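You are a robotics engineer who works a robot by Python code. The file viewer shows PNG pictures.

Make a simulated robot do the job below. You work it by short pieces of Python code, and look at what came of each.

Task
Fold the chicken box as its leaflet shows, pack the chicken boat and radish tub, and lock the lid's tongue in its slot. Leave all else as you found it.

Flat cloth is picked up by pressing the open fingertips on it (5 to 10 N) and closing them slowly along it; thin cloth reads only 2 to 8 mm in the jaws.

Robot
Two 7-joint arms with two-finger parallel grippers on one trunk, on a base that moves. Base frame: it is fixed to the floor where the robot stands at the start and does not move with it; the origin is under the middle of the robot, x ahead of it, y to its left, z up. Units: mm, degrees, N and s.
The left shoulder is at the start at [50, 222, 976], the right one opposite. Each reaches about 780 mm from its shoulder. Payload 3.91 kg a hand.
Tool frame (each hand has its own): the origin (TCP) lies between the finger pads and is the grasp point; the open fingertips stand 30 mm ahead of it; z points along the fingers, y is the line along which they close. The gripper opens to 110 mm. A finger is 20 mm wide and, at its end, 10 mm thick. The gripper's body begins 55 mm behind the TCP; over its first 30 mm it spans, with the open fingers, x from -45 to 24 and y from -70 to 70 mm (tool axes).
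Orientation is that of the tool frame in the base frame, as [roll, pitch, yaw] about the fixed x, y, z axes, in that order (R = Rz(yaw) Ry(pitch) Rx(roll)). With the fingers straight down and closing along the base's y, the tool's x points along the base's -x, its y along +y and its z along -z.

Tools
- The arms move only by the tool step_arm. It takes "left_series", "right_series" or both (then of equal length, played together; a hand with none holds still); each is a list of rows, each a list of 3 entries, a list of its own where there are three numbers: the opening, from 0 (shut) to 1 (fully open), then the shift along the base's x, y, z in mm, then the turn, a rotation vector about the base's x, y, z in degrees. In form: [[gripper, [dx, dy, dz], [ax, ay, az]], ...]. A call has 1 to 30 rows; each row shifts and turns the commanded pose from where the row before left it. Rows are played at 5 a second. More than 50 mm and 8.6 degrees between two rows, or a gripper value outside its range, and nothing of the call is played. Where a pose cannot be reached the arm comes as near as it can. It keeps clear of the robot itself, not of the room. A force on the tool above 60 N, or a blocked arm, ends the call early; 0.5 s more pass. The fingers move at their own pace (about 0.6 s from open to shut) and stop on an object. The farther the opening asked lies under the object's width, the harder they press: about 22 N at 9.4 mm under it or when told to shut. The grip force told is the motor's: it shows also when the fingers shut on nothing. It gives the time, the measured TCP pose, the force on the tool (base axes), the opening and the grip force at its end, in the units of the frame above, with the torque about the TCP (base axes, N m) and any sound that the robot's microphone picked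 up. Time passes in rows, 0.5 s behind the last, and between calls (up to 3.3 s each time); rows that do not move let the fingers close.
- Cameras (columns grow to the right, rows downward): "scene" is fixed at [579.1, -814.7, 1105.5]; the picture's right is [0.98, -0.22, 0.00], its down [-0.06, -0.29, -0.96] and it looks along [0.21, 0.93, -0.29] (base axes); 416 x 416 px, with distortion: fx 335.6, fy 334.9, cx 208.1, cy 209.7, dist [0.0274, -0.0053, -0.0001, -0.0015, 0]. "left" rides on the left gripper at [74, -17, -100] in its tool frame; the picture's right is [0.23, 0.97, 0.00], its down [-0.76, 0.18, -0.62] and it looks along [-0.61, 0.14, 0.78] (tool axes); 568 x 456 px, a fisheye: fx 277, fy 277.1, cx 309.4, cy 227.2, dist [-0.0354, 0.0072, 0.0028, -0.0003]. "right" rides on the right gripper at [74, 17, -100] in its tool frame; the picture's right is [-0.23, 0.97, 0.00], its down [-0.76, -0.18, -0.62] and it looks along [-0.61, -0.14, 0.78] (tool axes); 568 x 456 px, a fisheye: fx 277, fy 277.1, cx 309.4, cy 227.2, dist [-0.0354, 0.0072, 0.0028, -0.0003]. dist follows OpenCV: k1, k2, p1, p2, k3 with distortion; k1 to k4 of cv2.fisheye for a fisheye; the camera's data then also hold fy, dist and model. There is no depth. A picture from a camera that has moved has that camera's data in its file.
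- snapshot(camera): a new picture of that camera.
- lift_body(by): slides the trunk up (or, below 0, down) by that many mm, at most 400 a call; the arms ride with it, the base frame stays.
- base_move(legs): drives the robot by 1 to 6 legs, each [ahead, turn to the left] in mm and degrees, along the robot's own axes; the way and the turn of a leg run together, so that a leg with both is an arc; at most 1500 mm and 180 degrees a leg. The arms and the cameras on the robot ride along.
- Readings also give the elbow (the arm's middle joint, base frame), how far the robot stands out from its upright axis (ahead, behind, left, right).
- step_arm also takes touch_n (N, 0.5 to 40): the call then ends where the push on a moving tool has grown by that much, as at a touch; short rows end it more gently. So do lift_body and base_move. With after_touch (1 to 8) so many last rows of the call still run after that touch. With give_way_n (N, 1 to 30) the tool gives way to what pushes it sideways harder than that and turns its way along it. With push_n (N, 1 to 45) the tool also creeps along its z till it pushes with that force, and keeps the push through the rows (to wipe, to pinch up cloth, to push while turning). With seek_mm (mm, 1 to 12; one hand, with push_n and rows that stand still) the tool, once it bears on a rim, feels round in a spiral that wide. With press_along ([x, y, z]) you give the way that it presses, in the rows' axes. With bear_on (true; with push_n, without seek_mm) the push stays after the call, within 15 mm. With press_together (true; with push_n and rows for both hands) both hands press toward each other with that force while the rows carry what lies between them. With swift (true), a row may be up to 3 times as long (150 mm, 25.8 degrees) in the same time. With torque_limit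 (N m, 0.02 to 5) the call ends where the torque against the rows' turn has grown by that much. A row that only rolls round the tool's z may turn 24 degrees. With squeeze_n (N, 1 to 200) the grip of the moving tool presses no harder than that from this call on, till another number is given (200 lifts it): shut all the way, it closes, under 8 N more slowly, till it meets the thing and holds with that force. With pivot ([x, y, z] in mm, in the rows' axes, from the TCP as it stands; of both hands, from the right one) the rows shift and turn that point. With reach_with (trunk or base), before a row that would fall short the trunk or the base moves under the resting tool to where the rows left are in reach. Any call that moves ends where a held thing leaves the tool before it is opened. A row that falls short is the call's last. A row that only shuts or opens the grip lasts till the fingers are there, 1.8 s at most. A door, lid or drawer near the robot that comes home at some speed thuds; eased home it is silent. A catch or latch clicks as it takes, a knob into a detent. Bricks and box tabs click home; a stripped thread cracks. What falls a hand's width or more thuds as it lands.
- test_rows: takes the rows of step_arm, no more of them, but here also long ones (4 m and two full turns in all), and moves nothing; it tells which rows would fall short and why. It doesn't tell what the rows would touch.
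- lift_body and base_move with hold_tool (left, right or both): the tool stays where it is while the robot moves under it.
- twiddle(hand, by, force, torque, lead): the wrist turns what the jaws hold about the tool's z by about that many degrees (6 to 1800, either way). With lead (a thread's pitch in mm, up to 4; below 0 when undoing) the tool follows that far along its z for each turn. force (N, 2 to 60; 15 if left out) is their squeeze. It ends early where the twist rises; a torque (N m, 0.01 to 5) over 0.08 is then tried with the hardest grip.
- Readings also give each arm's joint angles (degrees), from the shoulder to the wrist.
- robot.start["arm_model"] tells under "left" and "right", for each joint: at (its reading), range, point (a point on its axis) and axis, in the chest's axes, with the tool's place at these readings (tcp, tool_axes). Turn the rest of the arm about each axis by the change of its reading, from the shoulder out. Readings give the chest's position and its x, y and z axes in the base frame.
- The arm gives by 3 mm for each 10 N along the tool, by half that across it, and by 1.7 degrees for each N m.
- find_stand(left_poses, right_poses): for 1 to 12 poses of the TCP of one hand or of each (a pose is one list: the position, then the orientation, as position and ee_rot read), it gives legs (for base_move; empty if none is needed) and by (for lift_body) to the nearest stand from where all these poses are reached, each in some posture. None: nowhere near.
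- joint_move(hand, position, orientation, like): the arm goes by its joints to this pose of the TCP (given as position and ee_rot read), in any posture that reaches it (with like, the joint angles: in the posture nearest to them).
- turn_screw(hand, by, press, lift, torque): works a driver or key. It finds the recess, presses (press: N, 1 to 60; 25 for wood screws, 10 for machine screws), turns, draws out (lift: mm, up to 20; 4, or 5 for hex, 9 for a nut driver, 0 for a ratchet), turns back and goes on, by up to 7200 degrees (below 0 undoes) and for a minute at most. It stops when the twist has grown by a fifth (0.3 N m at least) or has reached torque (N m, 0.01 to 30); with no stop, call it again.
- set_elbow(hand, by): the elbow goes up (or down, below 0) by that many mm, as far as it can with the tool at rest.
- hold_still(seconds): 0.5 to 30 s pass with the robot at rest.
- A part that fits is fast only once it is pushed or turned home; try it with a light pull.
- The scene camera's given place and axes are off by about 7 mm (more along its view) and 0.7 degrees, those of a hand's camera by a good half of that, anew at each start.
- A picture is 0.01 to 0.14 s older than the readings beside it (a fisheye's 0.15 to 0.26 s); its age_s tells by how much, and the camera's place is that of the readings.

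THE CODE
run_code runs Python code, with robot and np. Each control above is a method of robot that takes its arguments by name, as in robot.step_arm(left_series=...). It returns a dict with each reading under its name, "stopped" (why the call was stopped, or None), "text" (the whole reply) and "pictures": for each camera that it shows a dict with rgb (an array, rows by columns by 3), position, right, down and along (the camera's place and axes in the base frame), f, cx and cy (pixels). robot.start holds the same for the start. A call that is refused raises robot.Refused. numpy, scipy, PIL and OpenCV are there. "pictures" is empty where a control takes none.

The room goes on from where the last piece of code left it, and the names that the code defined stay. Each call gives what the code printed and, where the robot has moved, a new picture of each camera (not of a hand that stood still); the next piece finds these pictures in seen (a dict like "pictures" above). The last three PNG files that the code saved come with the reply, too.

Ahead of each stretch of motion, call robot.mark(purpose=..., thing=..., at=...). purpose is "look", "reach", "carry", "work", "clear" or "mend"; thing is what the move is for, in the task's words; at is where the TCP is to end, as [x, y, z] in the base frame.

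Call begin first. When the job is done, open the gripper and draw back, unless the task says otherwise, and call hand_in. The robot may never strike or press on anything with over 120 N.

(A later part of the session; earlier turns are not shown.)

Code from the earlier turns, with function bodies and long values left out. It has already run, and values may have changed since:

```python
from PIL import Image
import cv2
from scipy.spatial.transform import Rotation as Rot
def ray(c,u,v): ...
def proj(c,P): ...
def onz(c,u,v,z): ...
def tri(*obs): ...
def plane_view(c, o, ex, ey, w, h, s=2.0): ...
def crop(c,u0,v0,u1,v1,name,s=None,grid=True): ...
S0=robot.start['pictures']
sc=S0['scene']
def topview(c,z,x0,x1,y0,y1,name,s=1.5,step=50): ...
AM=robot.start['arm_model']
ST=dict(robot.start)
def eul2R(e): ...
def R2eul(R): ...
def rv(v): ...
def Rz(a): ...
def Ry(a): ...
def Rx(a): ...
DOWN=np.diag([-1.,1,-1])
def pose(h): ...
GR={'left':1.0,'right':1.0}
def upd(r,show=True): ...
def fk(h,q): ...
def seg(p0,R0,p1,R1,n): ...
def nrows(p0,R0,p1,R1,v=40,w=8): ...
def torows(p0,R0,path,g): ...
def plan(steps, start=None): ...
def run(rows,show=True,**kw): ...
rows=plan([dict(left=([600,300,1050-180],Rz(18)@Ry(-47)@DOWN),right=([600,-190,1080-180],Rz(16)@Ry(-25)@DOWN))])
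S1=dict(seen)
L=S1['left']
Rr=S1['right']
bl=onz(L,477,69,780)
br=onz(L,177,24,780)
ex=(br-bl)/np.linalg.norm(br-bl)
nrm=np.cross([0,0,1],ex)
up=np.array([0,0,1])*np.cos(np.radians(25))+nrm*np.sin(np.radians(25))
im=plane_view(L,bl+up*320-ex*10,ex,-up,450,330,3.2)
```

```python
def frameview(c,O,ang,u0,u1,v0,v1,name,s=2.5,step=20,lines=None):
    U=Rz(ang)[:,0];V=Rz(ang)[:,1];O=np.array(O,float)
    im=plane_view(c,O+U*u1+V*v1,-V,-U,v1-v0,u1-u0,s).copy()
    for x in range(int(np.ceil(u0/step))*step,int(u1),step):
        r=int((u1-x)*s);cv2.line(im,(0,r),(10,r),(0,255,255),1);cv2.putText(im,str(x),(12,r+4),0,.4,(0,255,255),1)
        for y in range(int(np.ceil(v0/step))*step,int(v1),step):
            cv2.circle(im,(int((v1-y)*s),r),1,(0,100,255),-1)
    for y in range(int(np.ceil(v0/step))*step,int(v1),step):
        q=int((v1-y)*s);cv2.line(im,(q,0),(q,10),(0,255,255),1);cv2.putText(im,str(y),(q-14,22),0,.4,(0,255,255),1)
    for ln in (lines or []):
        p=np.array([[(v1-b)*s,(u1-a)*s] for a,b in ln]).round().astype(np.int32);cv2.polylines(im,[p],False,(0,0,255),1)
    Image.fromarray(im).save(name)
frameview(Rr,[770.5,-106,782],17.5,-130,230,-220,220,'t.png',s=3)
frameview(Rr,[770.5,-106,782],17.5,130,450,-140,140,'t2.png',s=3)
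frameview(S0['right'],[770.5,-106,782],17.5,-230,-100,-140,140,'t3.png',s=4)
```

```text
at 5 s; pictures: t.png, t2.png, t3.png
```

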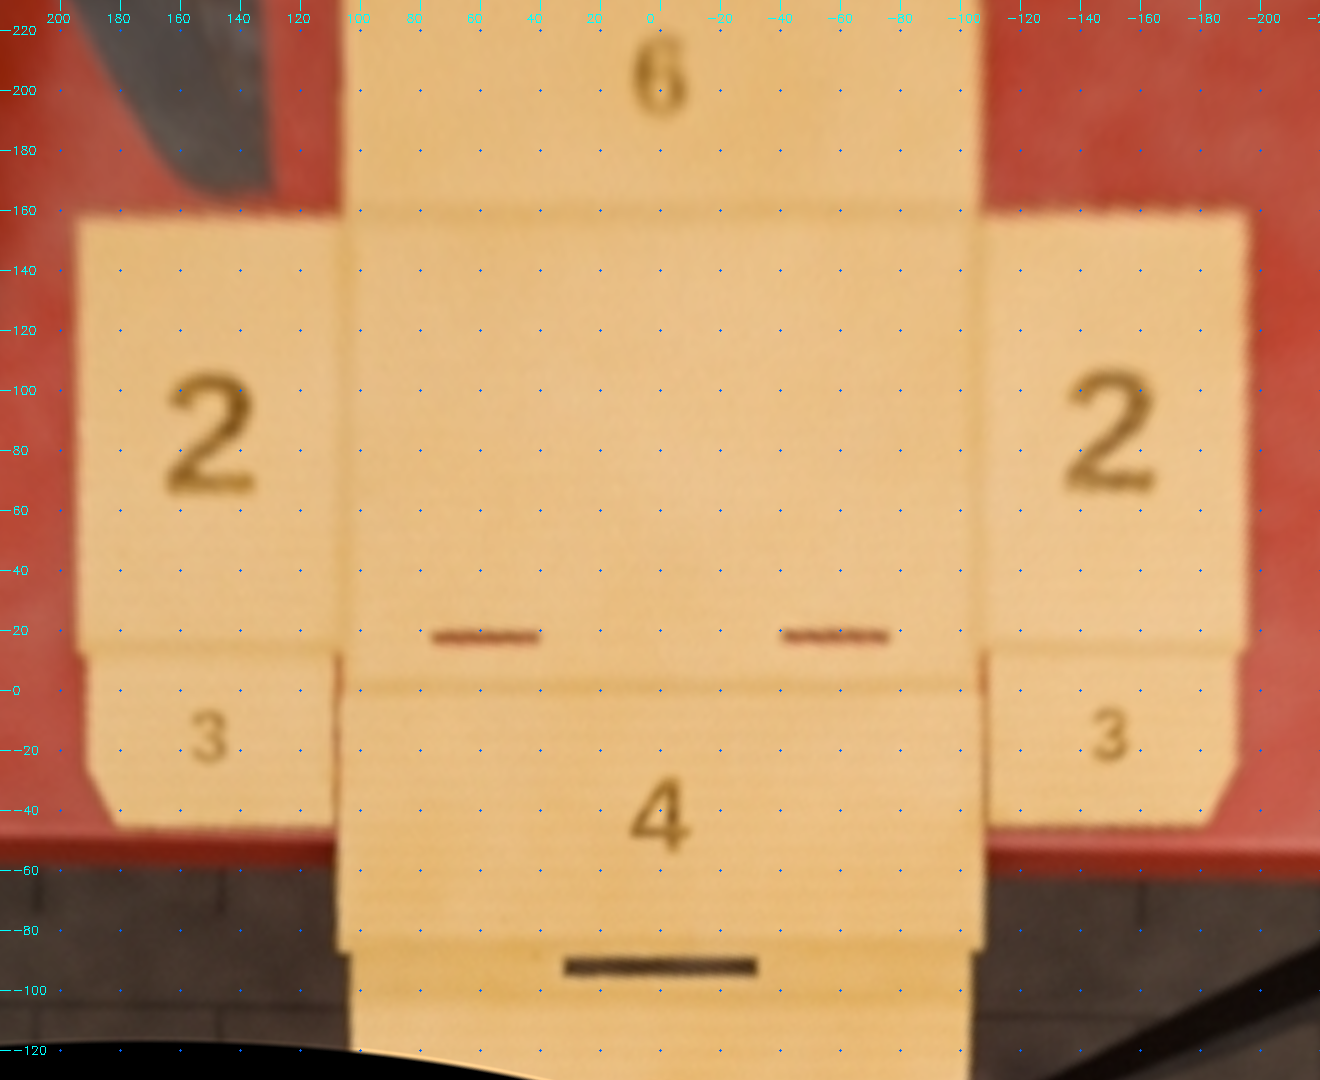

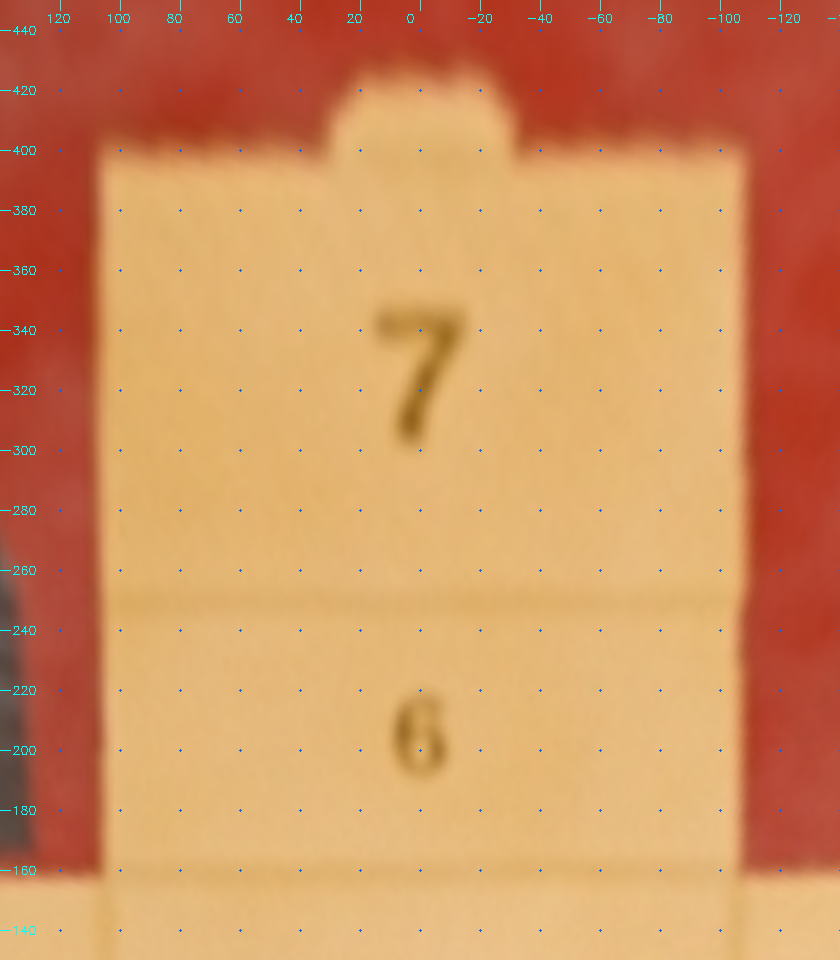

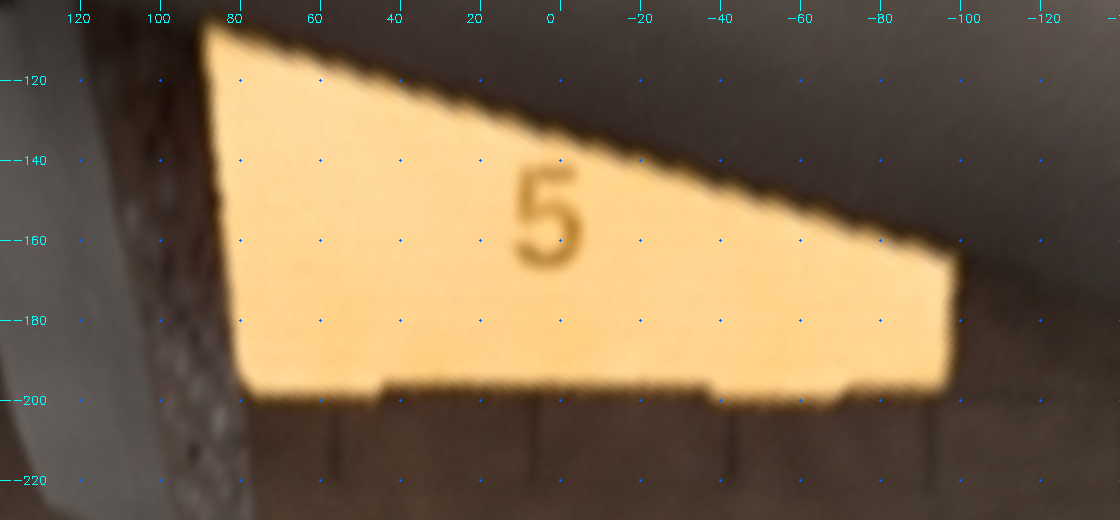

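```python
def toolcam(c,p,R):
    d=dict(c);d['position']=R.T@(c['position']-p)
    for k in('right','down','along'): d[k]=R.T@c[k]
    return d
tcL=toolcam(S0['left'],np.array(robot.start['left_position']),eul2R(robot.start['left_ee_rot']))
tcR=toolcam(S1['right'],*pose('right'))
print(tcL['position'],tcR['position'])
ims=[]
for tc in(tcL,tcR):
    im=plane_view(tc,[10,-110,50],[0,1,0],[0,0,-1],220,120,5).copy()
    for y in range(-100,110,10):
        for z in range(-60,50,10): cv2.circle(im,((y+110)*5,(50-z)*5),1,(0,255,255),-1)
        cv2.putText(im,str(y),((y+110)*5-12,12),0,.4,(0,255,255),1)
    for z in range(-60,50,10): cv2.putText(im,str(z),(0,(50-z)*5+4),0,.4,(0,255,255),1)
    ims.append(im)
Image.fromarray(np.vstack(ims)).save('a.png')
crop(S1['scene'],60,0,240,170,'b.png')
crop(sc,0,55,100,240,'c.png')
o,d=ray(sc,20,350);print([o+d*(y-o[1])/d[1] for y in(-150,-100,0)])
```

```text
[ 73.5 -18.3 -99.4] [ 71.2  15.9 -98.3]
[array([ 326.4, -150. ,  617.1]), array([ 307.4, -100. ,  580.3]), array([269.3,  -0. , 506.9])]
at 5 s; pictures: a.png, b.png, c.png
```

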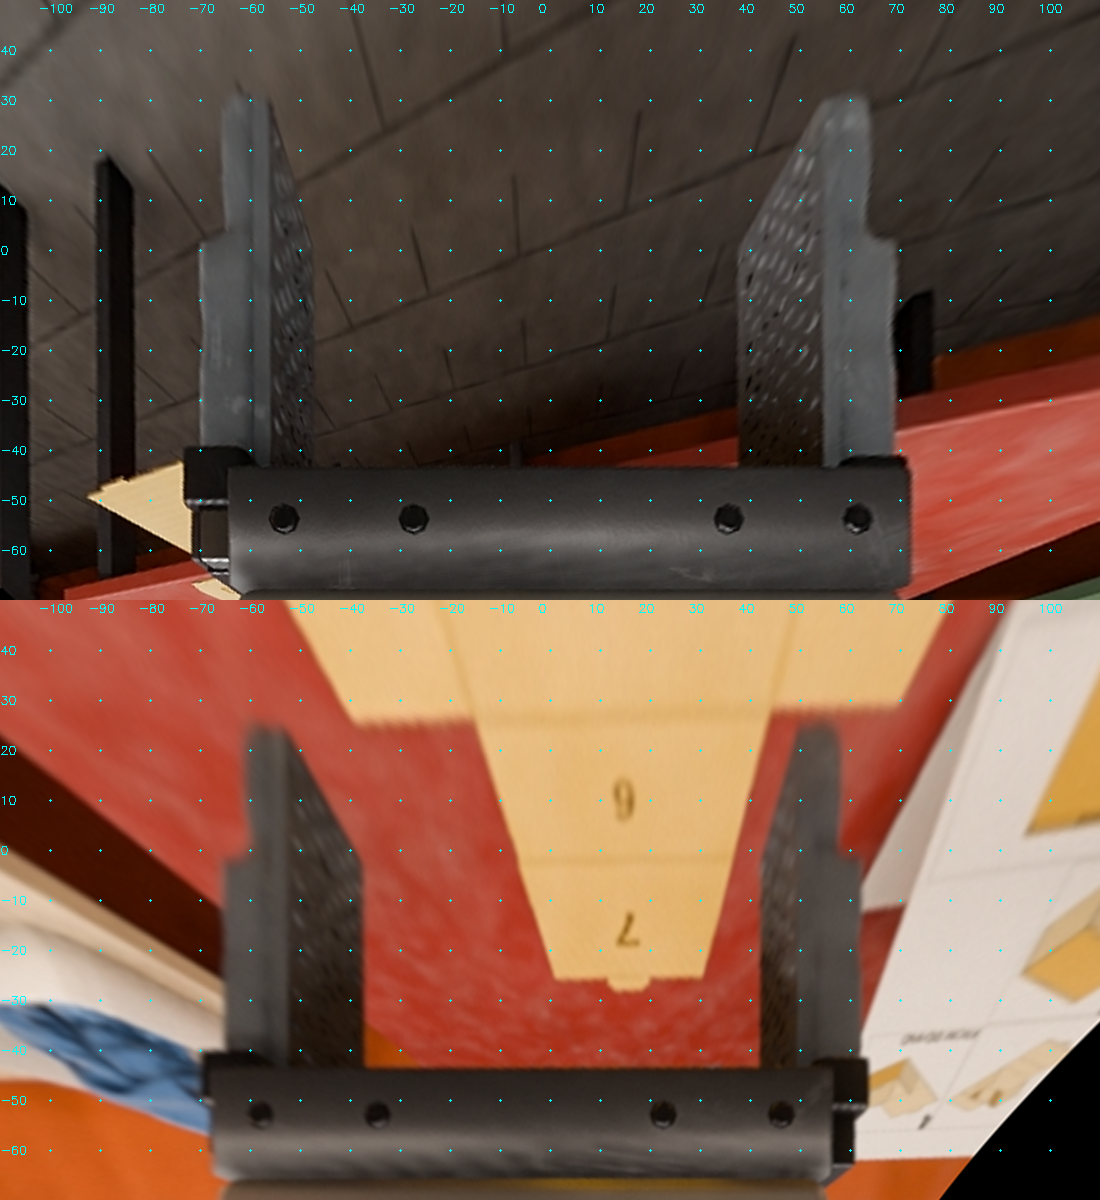

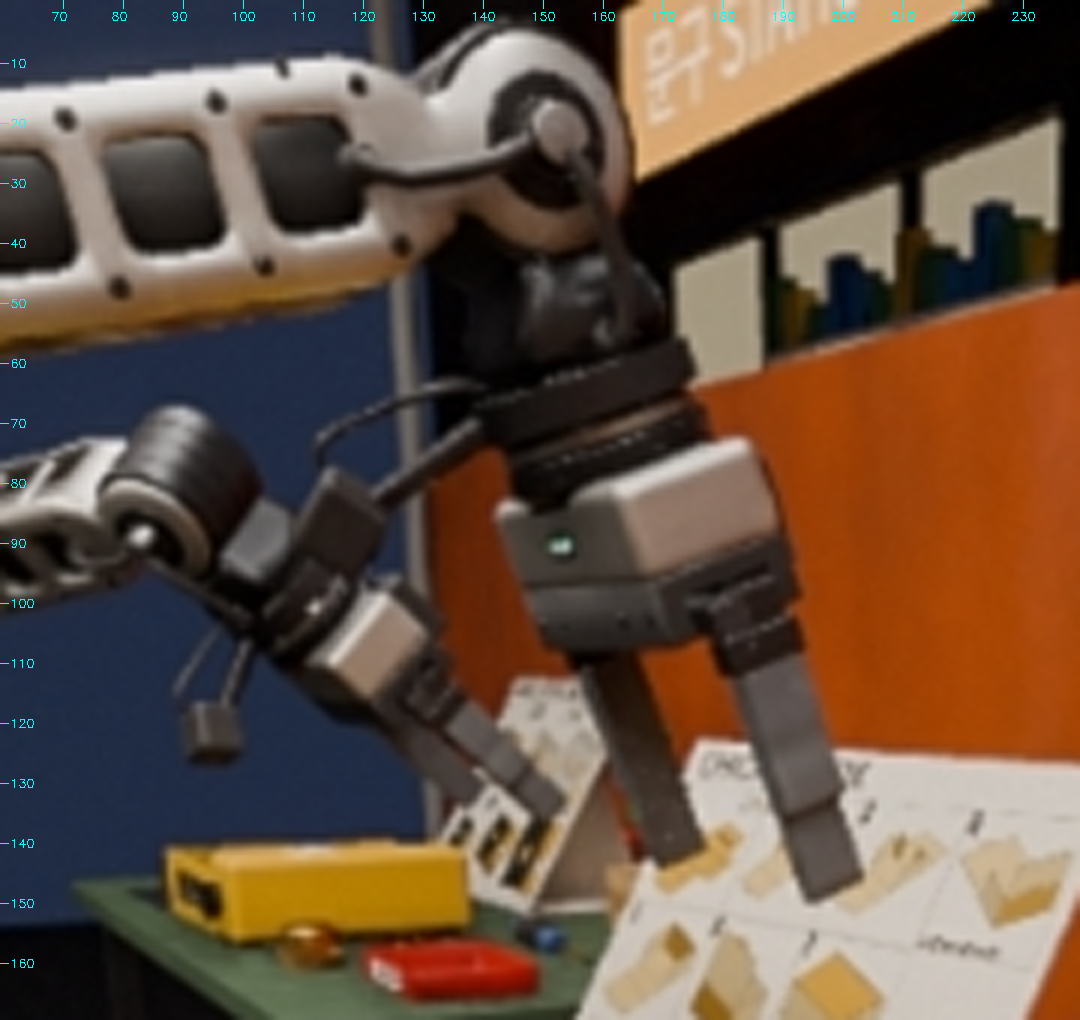

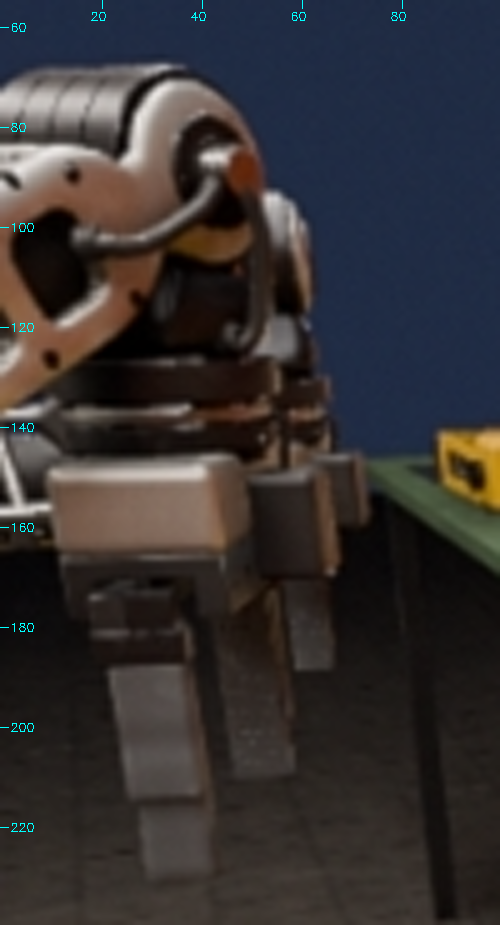

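```python
def multi(items,name,s=8):
    ims=[]
    for c,u0,v0,u1,v1 in items:
        crop(c,u0,v0,u1,v1,'/tmp/_x.jpg',s=s);ims.append(np.array(Image.open('/tmp/_x.jpg')))
    H=max(i.shape[0] for i in ims)
    Image.fromarray(np.hstack([np.pad(i,((0,H-i.shape[0]),(0,6),(0,0))) for i in ims])).save(name)
multi([(S0['left'],130,140,225,260),(S0['left'],385,185,480,305)],'a.png')
multi([(S1['right'],140,185,235,305),(S1['right'],392,140,487,260)],'b.png')
```

```text
at 5 s; pictures: a.png, b.png
```

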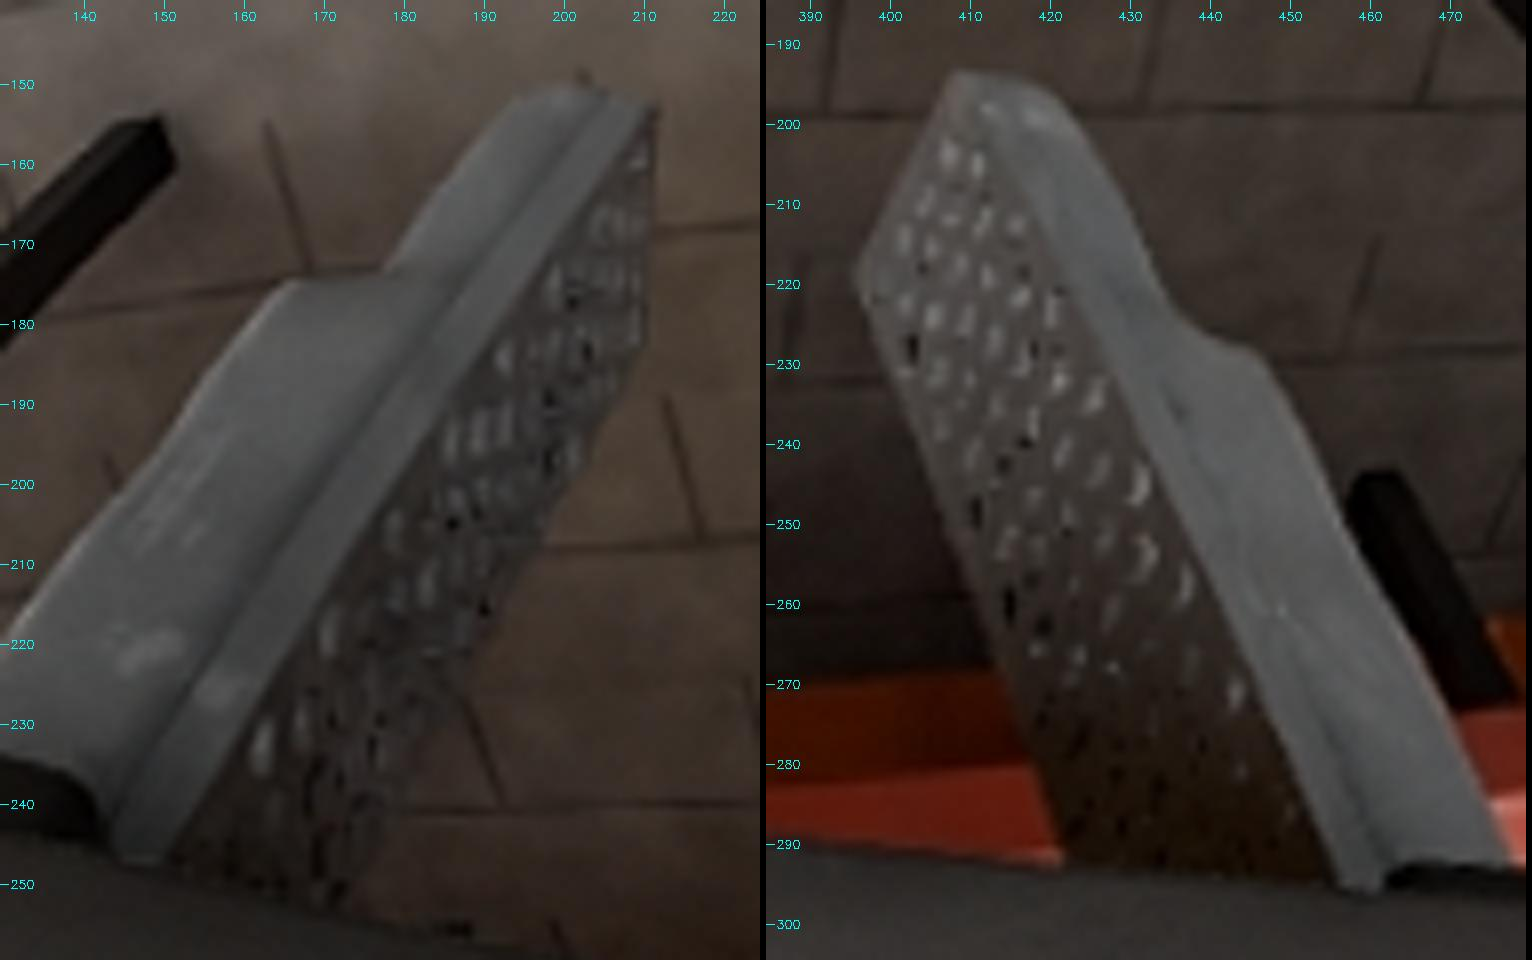

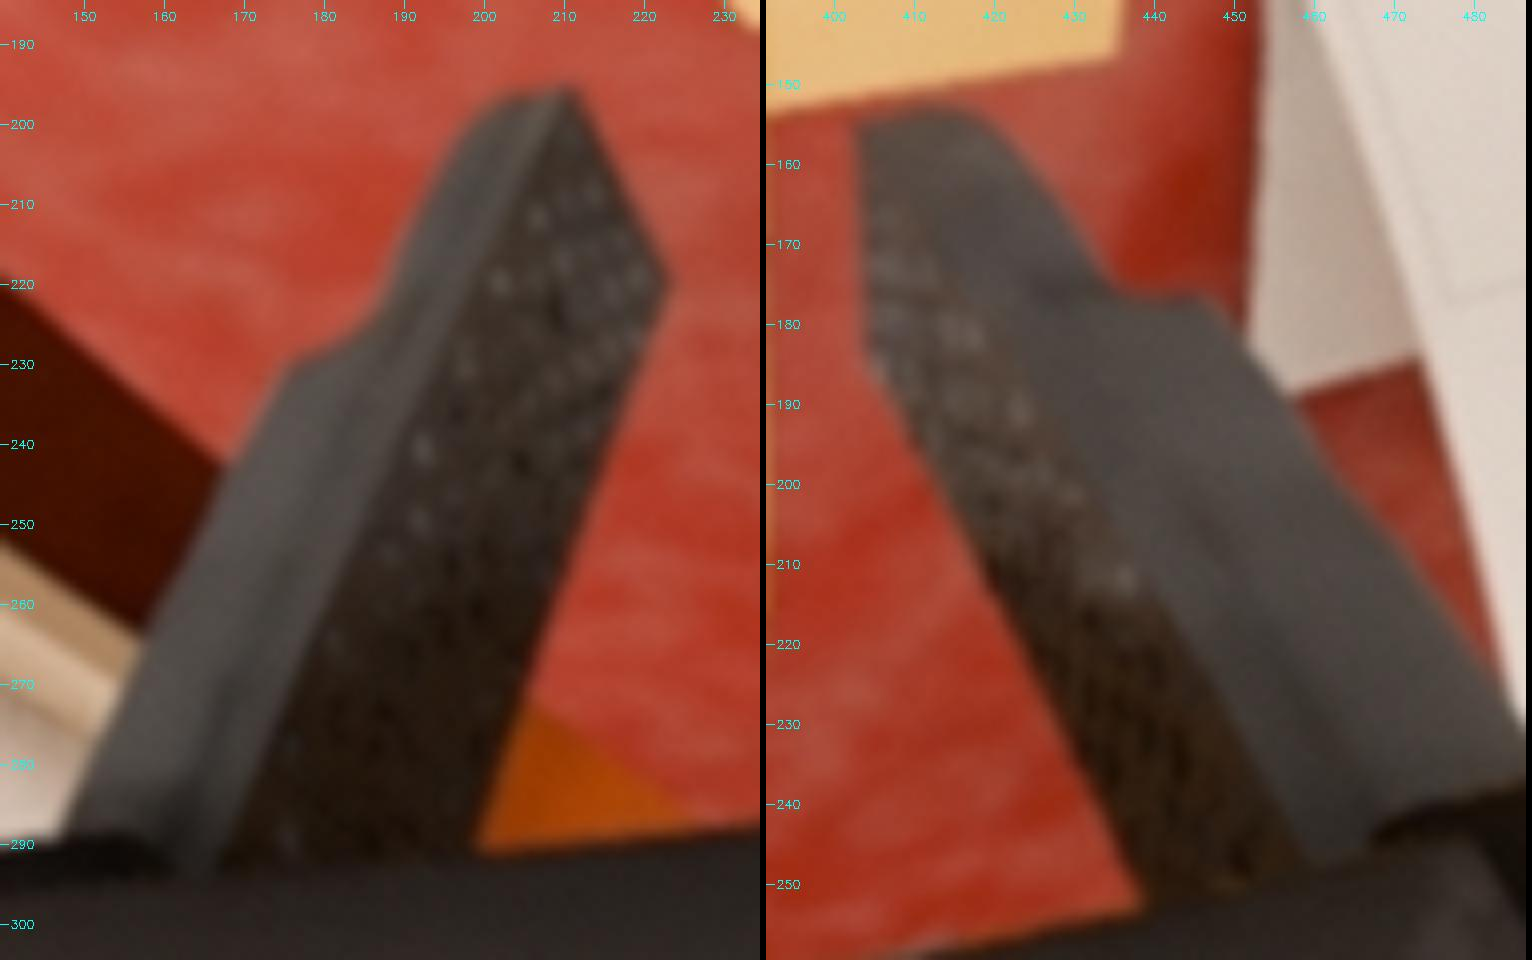

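```python
from scipy.optimize import least_squares
def orth(M):
    U,_,Vt=np.linalg.svd(M);return U@Vt
NOM={'left':(np.array([74,-17,-100.]),orth(np.array([[0.2264,0.974,0],[-0.7616,0.1771,-0.6234],[-0.6072,0.1411,0.7819]]).T)),
     'right':(np.array([74,17,-100.]),orth(np.array([[-0.2264,0.974,0],[-0.7616,-0.1771,-0.6234],[-0.6072,-0.1411,0.7819]]).T))}
def mkcam(c,p,M):
    d=dict(c);d['position']=p;d['right'],d['down'],d['along']=M[:,0],M[:,1],M[:,2];return d
def camM(c): return orth(np.array([c['right'],c['down'],c['along']]).T)
FP={'left':[((10,-55,30),(211.5,152.5)),((-10,-55,30),(209.5,183)),((10,55,30),(407.5,193.3)),((-10,55,30),(395.3,219))],
    'right':[((10,-55,30),(211.3,195)),((-10,-55,30),(223.5,220)),((10,55,30),(402.3,154.5)),((-10,55,30),(403.8,184))]}
FL={'left':[((10,-55),(149.5,247.5)),((-10,-55),(172.5,252.5)),((10,55),(456,295)),((-10,55),(422,292))],
    'right':[((10,-55),(166.5,294)),((-10,-55),(199,291)),((10,55),(459,248)),((-10,55),(438.7,253))]}
def fingres(h,x,hw=10,zt=30):
    c=mkcam(S0[h],NOM[h][0]+x[:3],rv(x[3:6])@NOM[h][1]);r=[]
    for P,uv in FP[h]: r+=list(proj(c,(P[0]/10*hw,P[1],zt))[0]-uv)
    for (a,b),uv in FL[h]:
        q=proj(c,[[a/10*hw,b,-25],[a/10*hw,b,-45]]);t=(q[1]-q[0])/np.linalg.norm(q[1]-q[0]);e=np.array(uv)-q[0];r.append(t[0]*e[1]-t[1]*e[0])
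    return np.array(r)
def f(x): return np.r_[fingres('left',x[:6],*x[12:])/.5,fingres('right',x[6:12],*x[12:])/.5,x[:3]/3,x[3:6]/.3,x[6:9]/3,x[9:12]/.3,(x[12]-10)/.5,(x[13]-30)/.5]
s=least_squares(f,np.r_[np.zeros(12),10,30]);print(np.round(s.x,2).tolist());print(s.fun[:24]*.5)
CAL={'left':s.x[:6].copy(),'right':s.x[6:12].copy(),'scene':np.zeros(6)}
def toolpose_from_cam(c,h):
    R=camM(c)@NOM[h][1].T;return c['position']-R@NOM[h][0],R
def fix(c,h,x=None):
    x=CAL[h] if x is None else x
    if h=='scene': return mkcam(c,c['position']+x[:3],rv(x[3:6])@camM(c))
    p,R=toolpose_from_cam(c,h);return mkcam(c,p+R@(NOM[h][0]+x[:3]),R@rv(x[3:6])@NOM[h][1])
for S in(S0,S1):
  for h in('left','right'):
    p,R=toolpose_from_cam(S[h],h);print(h,p,np.round(R2eul(R),2).tolist())
for h in('left','right'): print(h,fk(h,ST[h+'_joint angles'])[0]+ST['chest position'],ST[h+'_position'])
```

```text
[-1.58, -0.62, 1.19, -0.12, 0.07, -0.12, 1.9, 2.45, -1.87, -0.09, -0.29, 0.25, 9.43, 30.04]
[-0.2  0.   0.2  0.1  0.3 -0.1 -0.1 -0.1 -0.2  0.2 -0.1 -0.1  0.1  0.   0.2 -0.2 -0.3  0.2  0.1  0.2 -0.  -0.3  0.3 -0. ]
left [387.6 112.2 917. ] [180.0, 0.0, 180.0]
right [ 424.8 -193.7  943.2] [179.99, 0.01, -179.98]
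left [ 608.2  310.7 1044.6] [179.76, 46.78, -162.23]
right [ 681.2 -139.8 1061.2] [-179.94, 19.67, -163.5]
left [ 609.3  311.7 1044.8] [610.2, 312.2, 1045.6]
right [ 679.  -140.1 1060.5] [677.9, -139.8, 1061.9]
at 5 s; pictures: none, as the robot has not moved
```

```python
def ik(h,q,p,R,it=60,wmid=0.02):
    rg=np.array(AM[h]['range']);q=np.array(q,float);mid=rg.mean(1);half=(rg[:,1]-rg[:,0])/2
    for k in range(it):
        pp,RR,pts,axs=fk(h,q)
        e=np.r_[(p-pp)/200,Rot.from_matrix(R@RR.T).as_rotvec()]
        if np.linalg.norm(e)<1e-3 and k>2:break
        J=np.vstack([np.cross(axs,pp-pts).T/200,axs.T])
        W=np.ones(7)
        for _ in range(3):
            Jw=J*W;Jp=Jw.T@np.linalg.inv(Jw@Jw.T+1e-3*np.eye(6))
            z=-((q-mid)/half)**3*wmid*W
            dq=np.degrees(Jp@e+(np.eye(7)-Jp@Jw)@z)*W
            bad=((q+dq>rg[:,1])&(dq>0)&(q>rg[:,1]-.01))|((q+dq<rg[:,0])&(dq<0)&(q<rg[:,0]+.01))
            if not bad.any():break
            W[bad]=0
        dq*=min(1,10/max(np.abs(dq).max(),1e-9));q=np.clip(q+dq,rg[:,0],rg[:,1])
    pp,RR,pts,_=fk(h,q)
    return q,np.linalg.norm(p-pp),np.degrees(Rot.from_matrix(R@RR.T).magnitude()),pts
def track(h,q,chest,ways,verbose=True):
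    # ways: (name,p,R) in a frame parallel to the chest
    p0,R0,_,_=fk(h,q);p0=p0+chest;rg=np.array(AM[h]['range'])
    for nm,p,R in ways:
        p=np.array(p,float);worst=0
        for pp,RR in seg(p0,R0,p,R,nrows(p0,R0,p,R)):
            q,ep,er,pts=ik(h,q,pp-chest,RR);worst=max(worst,ep,er)
        p0,R0=p,R
        if verbose and nm: print(h[0],nm,np.round(q).astype(int).tolist(),'err %.1f'%worst,'margin %.0f'%np.minimum(q-rg[:,0],rg[:,1]-q).min(),'elbow',np.round(pts[3]+chest))
    return q
def about(p,R,c,axis,a):
    D=rv(np.array(axis,float)*a);c=np.array(c,float);return c+D@(np.array(p,float)-c),D@R
def earways(sg,phi,B):
    R=Rz(sg*phi)@Rx(-sg*90)@DOWN;p=B+np.array([-17,sg*150,0])-30*R[:,2]
    W=[('pre',p-70*R[:,2],R),('grip',p,R)]
    for a in(30,60,90,125,90): W.append(('w%d'%a,*about(p,R,B+[0,sg*106,0],[sg,0,0],a)))
    p,R=W[-1][1:]
    for a in(45,90,130): W.append(('e%d'%a,*about(p,R,B+[13,sg*106,0],[0,0,sg],a)))
    return W
B=np.array([-95,0,782.])
for uR,zc in((-540,1126),):
    print(uR,zc)
    for h,sg in(('right',-1),('left',1)):
        track(h,ST[h+'_joint angles'],np.array([uR,0,zc]),([('drag',[130,0,812],DOWN),('drag2',[35,0,812],DOWN)] if sg<0 else [])+earways(sg,8,B))
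```

```text
-540 1126
r drag [75, -12, -77, 15, 68, -76, 27] err 70.6 margin 11 elbow [-212. -140. 1058.]
r drag2 [74, -13, -76, 21, 68, -82, 33] err 46.0 margin 10 elbow [-213. -138. 1052.]
r pre [15, 40, -25, 60, 139, -85, -23] err 0.0 margin 25 elbow [-411. -409.  907.]
r grip [15, 35, -27, 67, 135, -76, -20] err 0.0 margin 29 elbow [-409. -387.  890.]
r w30 [21, 51, -36, 96, 110, -57, 10] err 0.0 margin 48 elbow [-405. -447.  949.]
r w60 [41, 50, -52, 110, 76, -70, 49] err 0.0 margin 34 elbow [-346. -440.  982.]
r w90 [58, 32, -68, 108, 58, -99, 67] err 0.0 margin 16 elbow [-263. -364.  994.]
r w125 [74, 6, -96, 86, 61, -115, 77] err 0.0 margin 0 elbow [-204. -234. 1043.]
r w90 [70, 35, -82, 108, 66, -89, 72] err 0.0 margin 26 elbow [-248. -375. 1041.]
r e45 [69, 25, -79, 100, 64, -98, 117] err 0.0 margin 17 elbow [-230. -332. 1029.]
r e90 [67, 18, -75, 87, 65, -103, 154] err 0.0 margin 12 elbow [-221. -297. 1020.]
r e130 [54, 8, -47, 75, 43, -115, 172] err 11.1 margin 0 elbow [-243. -251.  961.]
l pre [9, 4, 33, 69, -94, 115, -172] err 50.1 margin 0 elbow [-425.  254.  837.]
l grip [7, -1, 26, 75, -96, 107, -172] err 50.9 margin 0 elbow [-437.  228.  833.]
l w30 [9, 27, -4, 96, -95, 83, -166] err 27.2 margin 6 elbow [-427.  355.  867.]
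l w60 [24, 33, -25, 110, -118, 90, -139] err 0.0 margin 25 elbow [-370.  378.  902.]
l w90 [45, 25, -51, 108, -134, 110, -122] err 0.0 margin 5 elbow [-286.  333.  939.]
l w125 [74, 6, -96, 86, -119, 115, -103] err 0.0 margin 0 elbow [-204.  234. 1044.]
l w90 [73, 35, -85, 108, -113, 87, -107] err 0.0 margin 28 elbow [-245.  376. 1051.]
l e45 [73, 26, -84, 100, -113, 94, -62] err 0.0 margin 21 elbow [-225.  334. 1046.]
l e90 [74, 19, -83, 87, -109, 98, -24] err 0.0 margin 17 elbow [-214.  302. 1047.]
l e130 [74, 18, -82, 77, -104, 98, 8] err 0.0 margin 17 elbow [-211.  294. 1050.]
at 5 s; pictures: none, as the robot has not moved
```

```python
TO=np.array([770.5,-106,0]);TA=17.5;RT=Rz(TA)
def W(p): return TO+RT@np.array(p,float)
def Tp(p): return RT.T@(np.array(p,float)-TO)
ch=np.array([0,0,1126.])
RL=Rz(8)@Rx(-90)@DOWN
qL,ep,er,pts=ik('left',[25,45,-35,80,125,-70,-15],np.array([410,255,900])-ch,RL);print(qL,ep,er,pts[3]+ch)
q0=np.array(ST['left_joint angles'])
for t in np.linspace(0,1,11):
    p,R,pts,_=fk('left',q0+(qL-q0)*t);print(p+ch,R[:,2].round(2).tolist(),pts[5]+ch)
goal=W([-540,0,0]);print(goal,np.degrees(np.arctan2(goal[1],goal[0])),np.hypot(*goal[:2]))
track('right',ST['right_joint angles'],np.array([-540,0,1126.]),[('hover',[50,-20,930],Ry(-22)@DOWN),('drag',[120,0,812],Ry(-22)@DOWN),('drag2',[25,0,812],Ry(-22)@DOWN)]+earways(-1,8,B))
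```

```text
[ 10.7  55.2 -20.6  84.8 148.7 -74.9  -9.5] 0.0025027723414788585 0.0008503008638235625 [101.1 462.5 956.9]
[ 609.3  311.9 1045.1] [0.69, 0.23, -0.68] [ 477.6  268.6 1175. ]
[ 587.2  220.4 1000.7] [0.56, -0.31, -0.77] [ 481.4  278.4 1147.5]
[ 569.6  154.8 1018.2] [0.46, -0.71, -0.53] [ 482.9  290.4 1119.2]
[ 578.6  143.5 1061.2] [0.51, -0.85, -0.15] [ 481.8  304.4 1090.2]
[ 610.4  185.6 1080.6] [0.7, -0.71, 0.1] [ 477.8  320.2 1060.7]
[ 639.6  252.3 1046.2] [0.89, -0.45, 0.08] [ 470.6  337.8 1031.2]
[639.1 304.3 966.1] [0.94, -0.28, -0.19] [ 460.1  356.8 1002. ]
[599.2 316.3 879. ] [0.81, -0.32, -0.5] [446.  377.1 973.7]
[532.8 291.4 829.4] [0.55, -0.56, -0.62] [428.5 398.4 946.8]
[464.1 258.8 839.9] [0.3, -0.85, -0.43] [407.6 420.5 922.1]
[410. 255. 900.] [0.14, -0.99, -0.0] [383.5 443.1 900. ]
[ 255.5 -268.4    0. ] -46.40929965282702 370.54692891942807
r hover [87, 9, -88, 67, 68, -78, 59] err 0.0 margin 32 elbow [-194. -252. 1109.]
r drag [75, -16, -86, 12, 66, -58, 33] err 12.5 margin 7 elbow [-219. -122. 1053.]
r drag2 [74, 6, -92, 65, 57, -70, 65] err 0.2 margin 29 elbow [-204. -236. 1042.]
r pre [21, 46, -42, 60, 153, -81, -29] err 0.0 margin 11 elbow [-400. -429.  931.]
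r grip [20, 42, -42, 67, 149, -71, -26] err 0.0 margin 15 elbow [-396. -410.  914.]
r w30 [31, 57, -53, 96, 121, -49, 6] err 0.0 margin 43 elbow [-390. -464.  984.]
r w60 [53, 54, -67, 110, 81, -61, 51] err 0.0 margin 34 elbow [-334. -453. 1019.]
r w90 [67, 34, -79, 108, 64, -91, 71] err 0.0 margin 24 elbow [-251. -373. 1030.]
r w125 [74, 6, -96, 86, 61, -115, 77] err 0.0 margin 0 elbow [-204. -234. 1043.]
r w90 [70, 35, -82, 108, 66, -89, 72] err 0.0 margin 26 elbow [-248. -375. 1041.]
r e45 [69, 25, -79, 100, 64, -98, 117] err 0.0 margin 17 elbow [-230. -331. 1028.]
r e90 [67, 18, -75, 87, 65, -103, 154] err 0.0 margin 12 elbow [-221. -297. 1020.]
r e130 [54, 8, -47, 75, 43, -115, 172] err 11.1 margin 0 elbow [-243. -251.  961.]
at 5 s; pictures: none, as the robot has not moved
```

```python
robot.mark(purpose='reach',thing='chicken box blank',at=list(W([20,-20,990])))
qL,ep,er,pts=ik('left',qL,np.array([410,255,985])-ch,RL)
upd(robot.joint_move(hand='left',position=[410,255,985],orientation=list(R2eul(RL)),like=[float(x) for x in qL]))
run(plan([dict(right=([560,-20,990],Ry(-20)@DOWN))]),False)
upd(robot.base_move(legs=[[0,-46.4],[370.5,0],[0,63.9]]))
```

```text
clock: 11.6
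left_position: [409.9, 254.6, 985.9]
left_ee_rot: [-90.1, 0.0, -171.9]
left_force: [-0.5, -0.3, 0.1]
left_torque: [-0.01, -0.03, 0.0]
left_grip_width: 110.1
left_gripper_force: 0.1
left_joint angles: [10.7, 60.8, -12.3, 95.5, 150.4, -71.2, 2.7]
left_elbow: [95.1, 480.1, 982.1]
right_position: [678.2, -139.8, 1061.7]
right_ee_rot: [-179.8, 19.8, -163.5]
right_force: [0.2, -0.9, 0.2]
right_torque: [0.0, -0.02, 0.01]
right_grip_width: 109.8
right_gripper_force: 0.2
right_joint angles: [99.5, 4.4, -79.9, 22.4, 82.8, -83.0, 1.7]
right_elbow: [343.7, -227.8, 1177.5]
trunk travel left (down, up): [-368.0, 115.0]
robot x, y, heading: [1.3, -1.6, 0.2]
stands out: [715.0, 293.0, 546.0, 293.0]
chest position: [-0.9, -0.3, 1125.3]
chest axes: [[1.0, 0.0, 0.0], [0.0, 1.0, 0.0], [0.0, 0.0, 1.0]]
clock: 20.5
left_position: [569.5, 100.1, 984.3]
left_ee_rot: [-90.2, -0.1, -154.0]
left_force: [0.5, 0.3, 0.5]
left_torque: [0.0, 0.02, 0.03]
left_grip_width: 110.1
left_gripper_force: 0.1
left_joint angles: [10.7, 60.5, -12.4, 95.4, 150.1, -71.2, 2.7]
left_elbow: [203.0, 217.6, 982.6]
right_position: [798.6, -114.5, 988.5]
right_ee_rot: [179.9, 20.0, -162.2]
right_force: [0.7, -0.5, 0.5]
right_torque: [-0.02, -0.01, -0.03]
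right_grip_width: 109.8
right_gripper_force: 0.1
right_joint angles: [92.7, 11.8, -86.1, 73.8, 73.7, -85.5, 62.1]
right_elbow: [664.9, -413.1, 1143.7]
trunk travel left (down, up): [-368.0, 114.0]
robot x, y, heading: [260.4, -267.6, 18.0]
stands out: [584.0, 293.0, 545.0, 326.0]
chest position: [257.0, -268.7, 1125.4]
chest axes: [[0.9521, 0.3058, 0.0], [-0.3058, 0.9521, 0.0001], [0.0001, -0.0001, 1.0]]
at 21 s; pictures: scene, right, left
```

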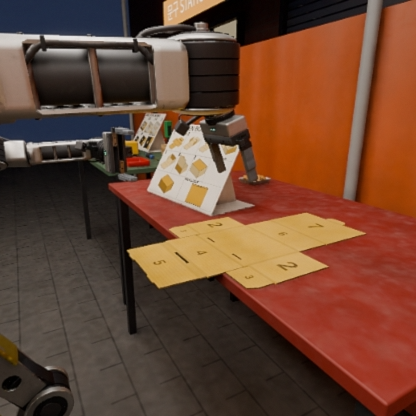

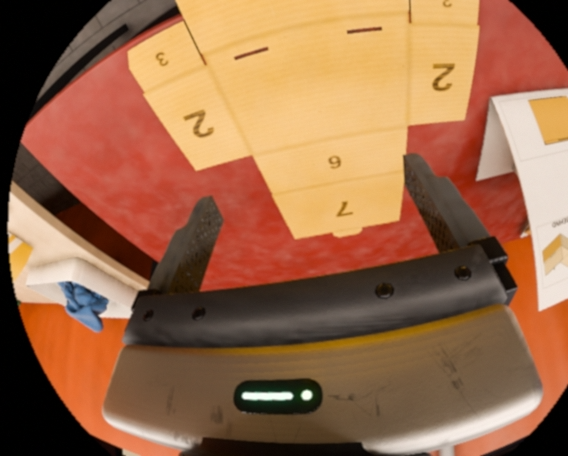

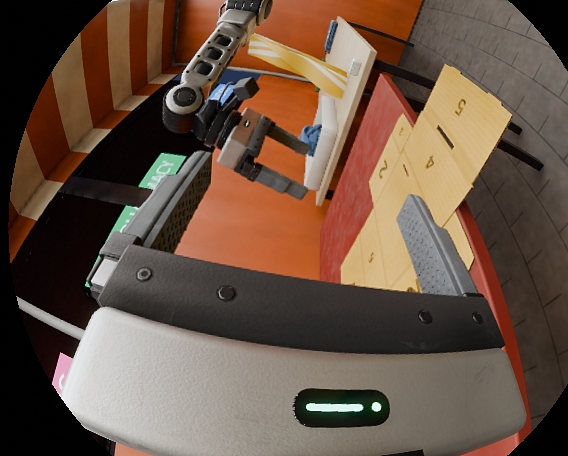

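```python
S2=dict(seen)
def est(h,c=None):
    p1,R=pose(h);A=np.array(ST['chest axes']).T
    ps=[p1,A@fk(h,ST[h+'_joint angles'])[0]+ST['chest position']]
    if c is not None: ps.append(toolpose_from_cam(c,h)[0])
    return np.array(ps)
for h in('left','right'):print(est(h,S2[h]))
multi([(S2['right'],115,0,310,185)],'a.png',s=6)
multi([(S2['right'],330,0,500,140),(S2['right'],280,180,410,250)],'b.png',s=5)
multi([(S2['left'],350,55,530,280)],'c.png',s=6)
```

```text
[[569.5 100.1 984.3]
 [569.6  98.8 983.6]
 [568.5  99.8 986.1]]
[[ 798.6 -114.5  988.5]
 [ 797.6 -115.   987.7]
 [ 800.1 -116.2  989.2]]
at 21 s; pictures: a.png, b.png, c.png
```

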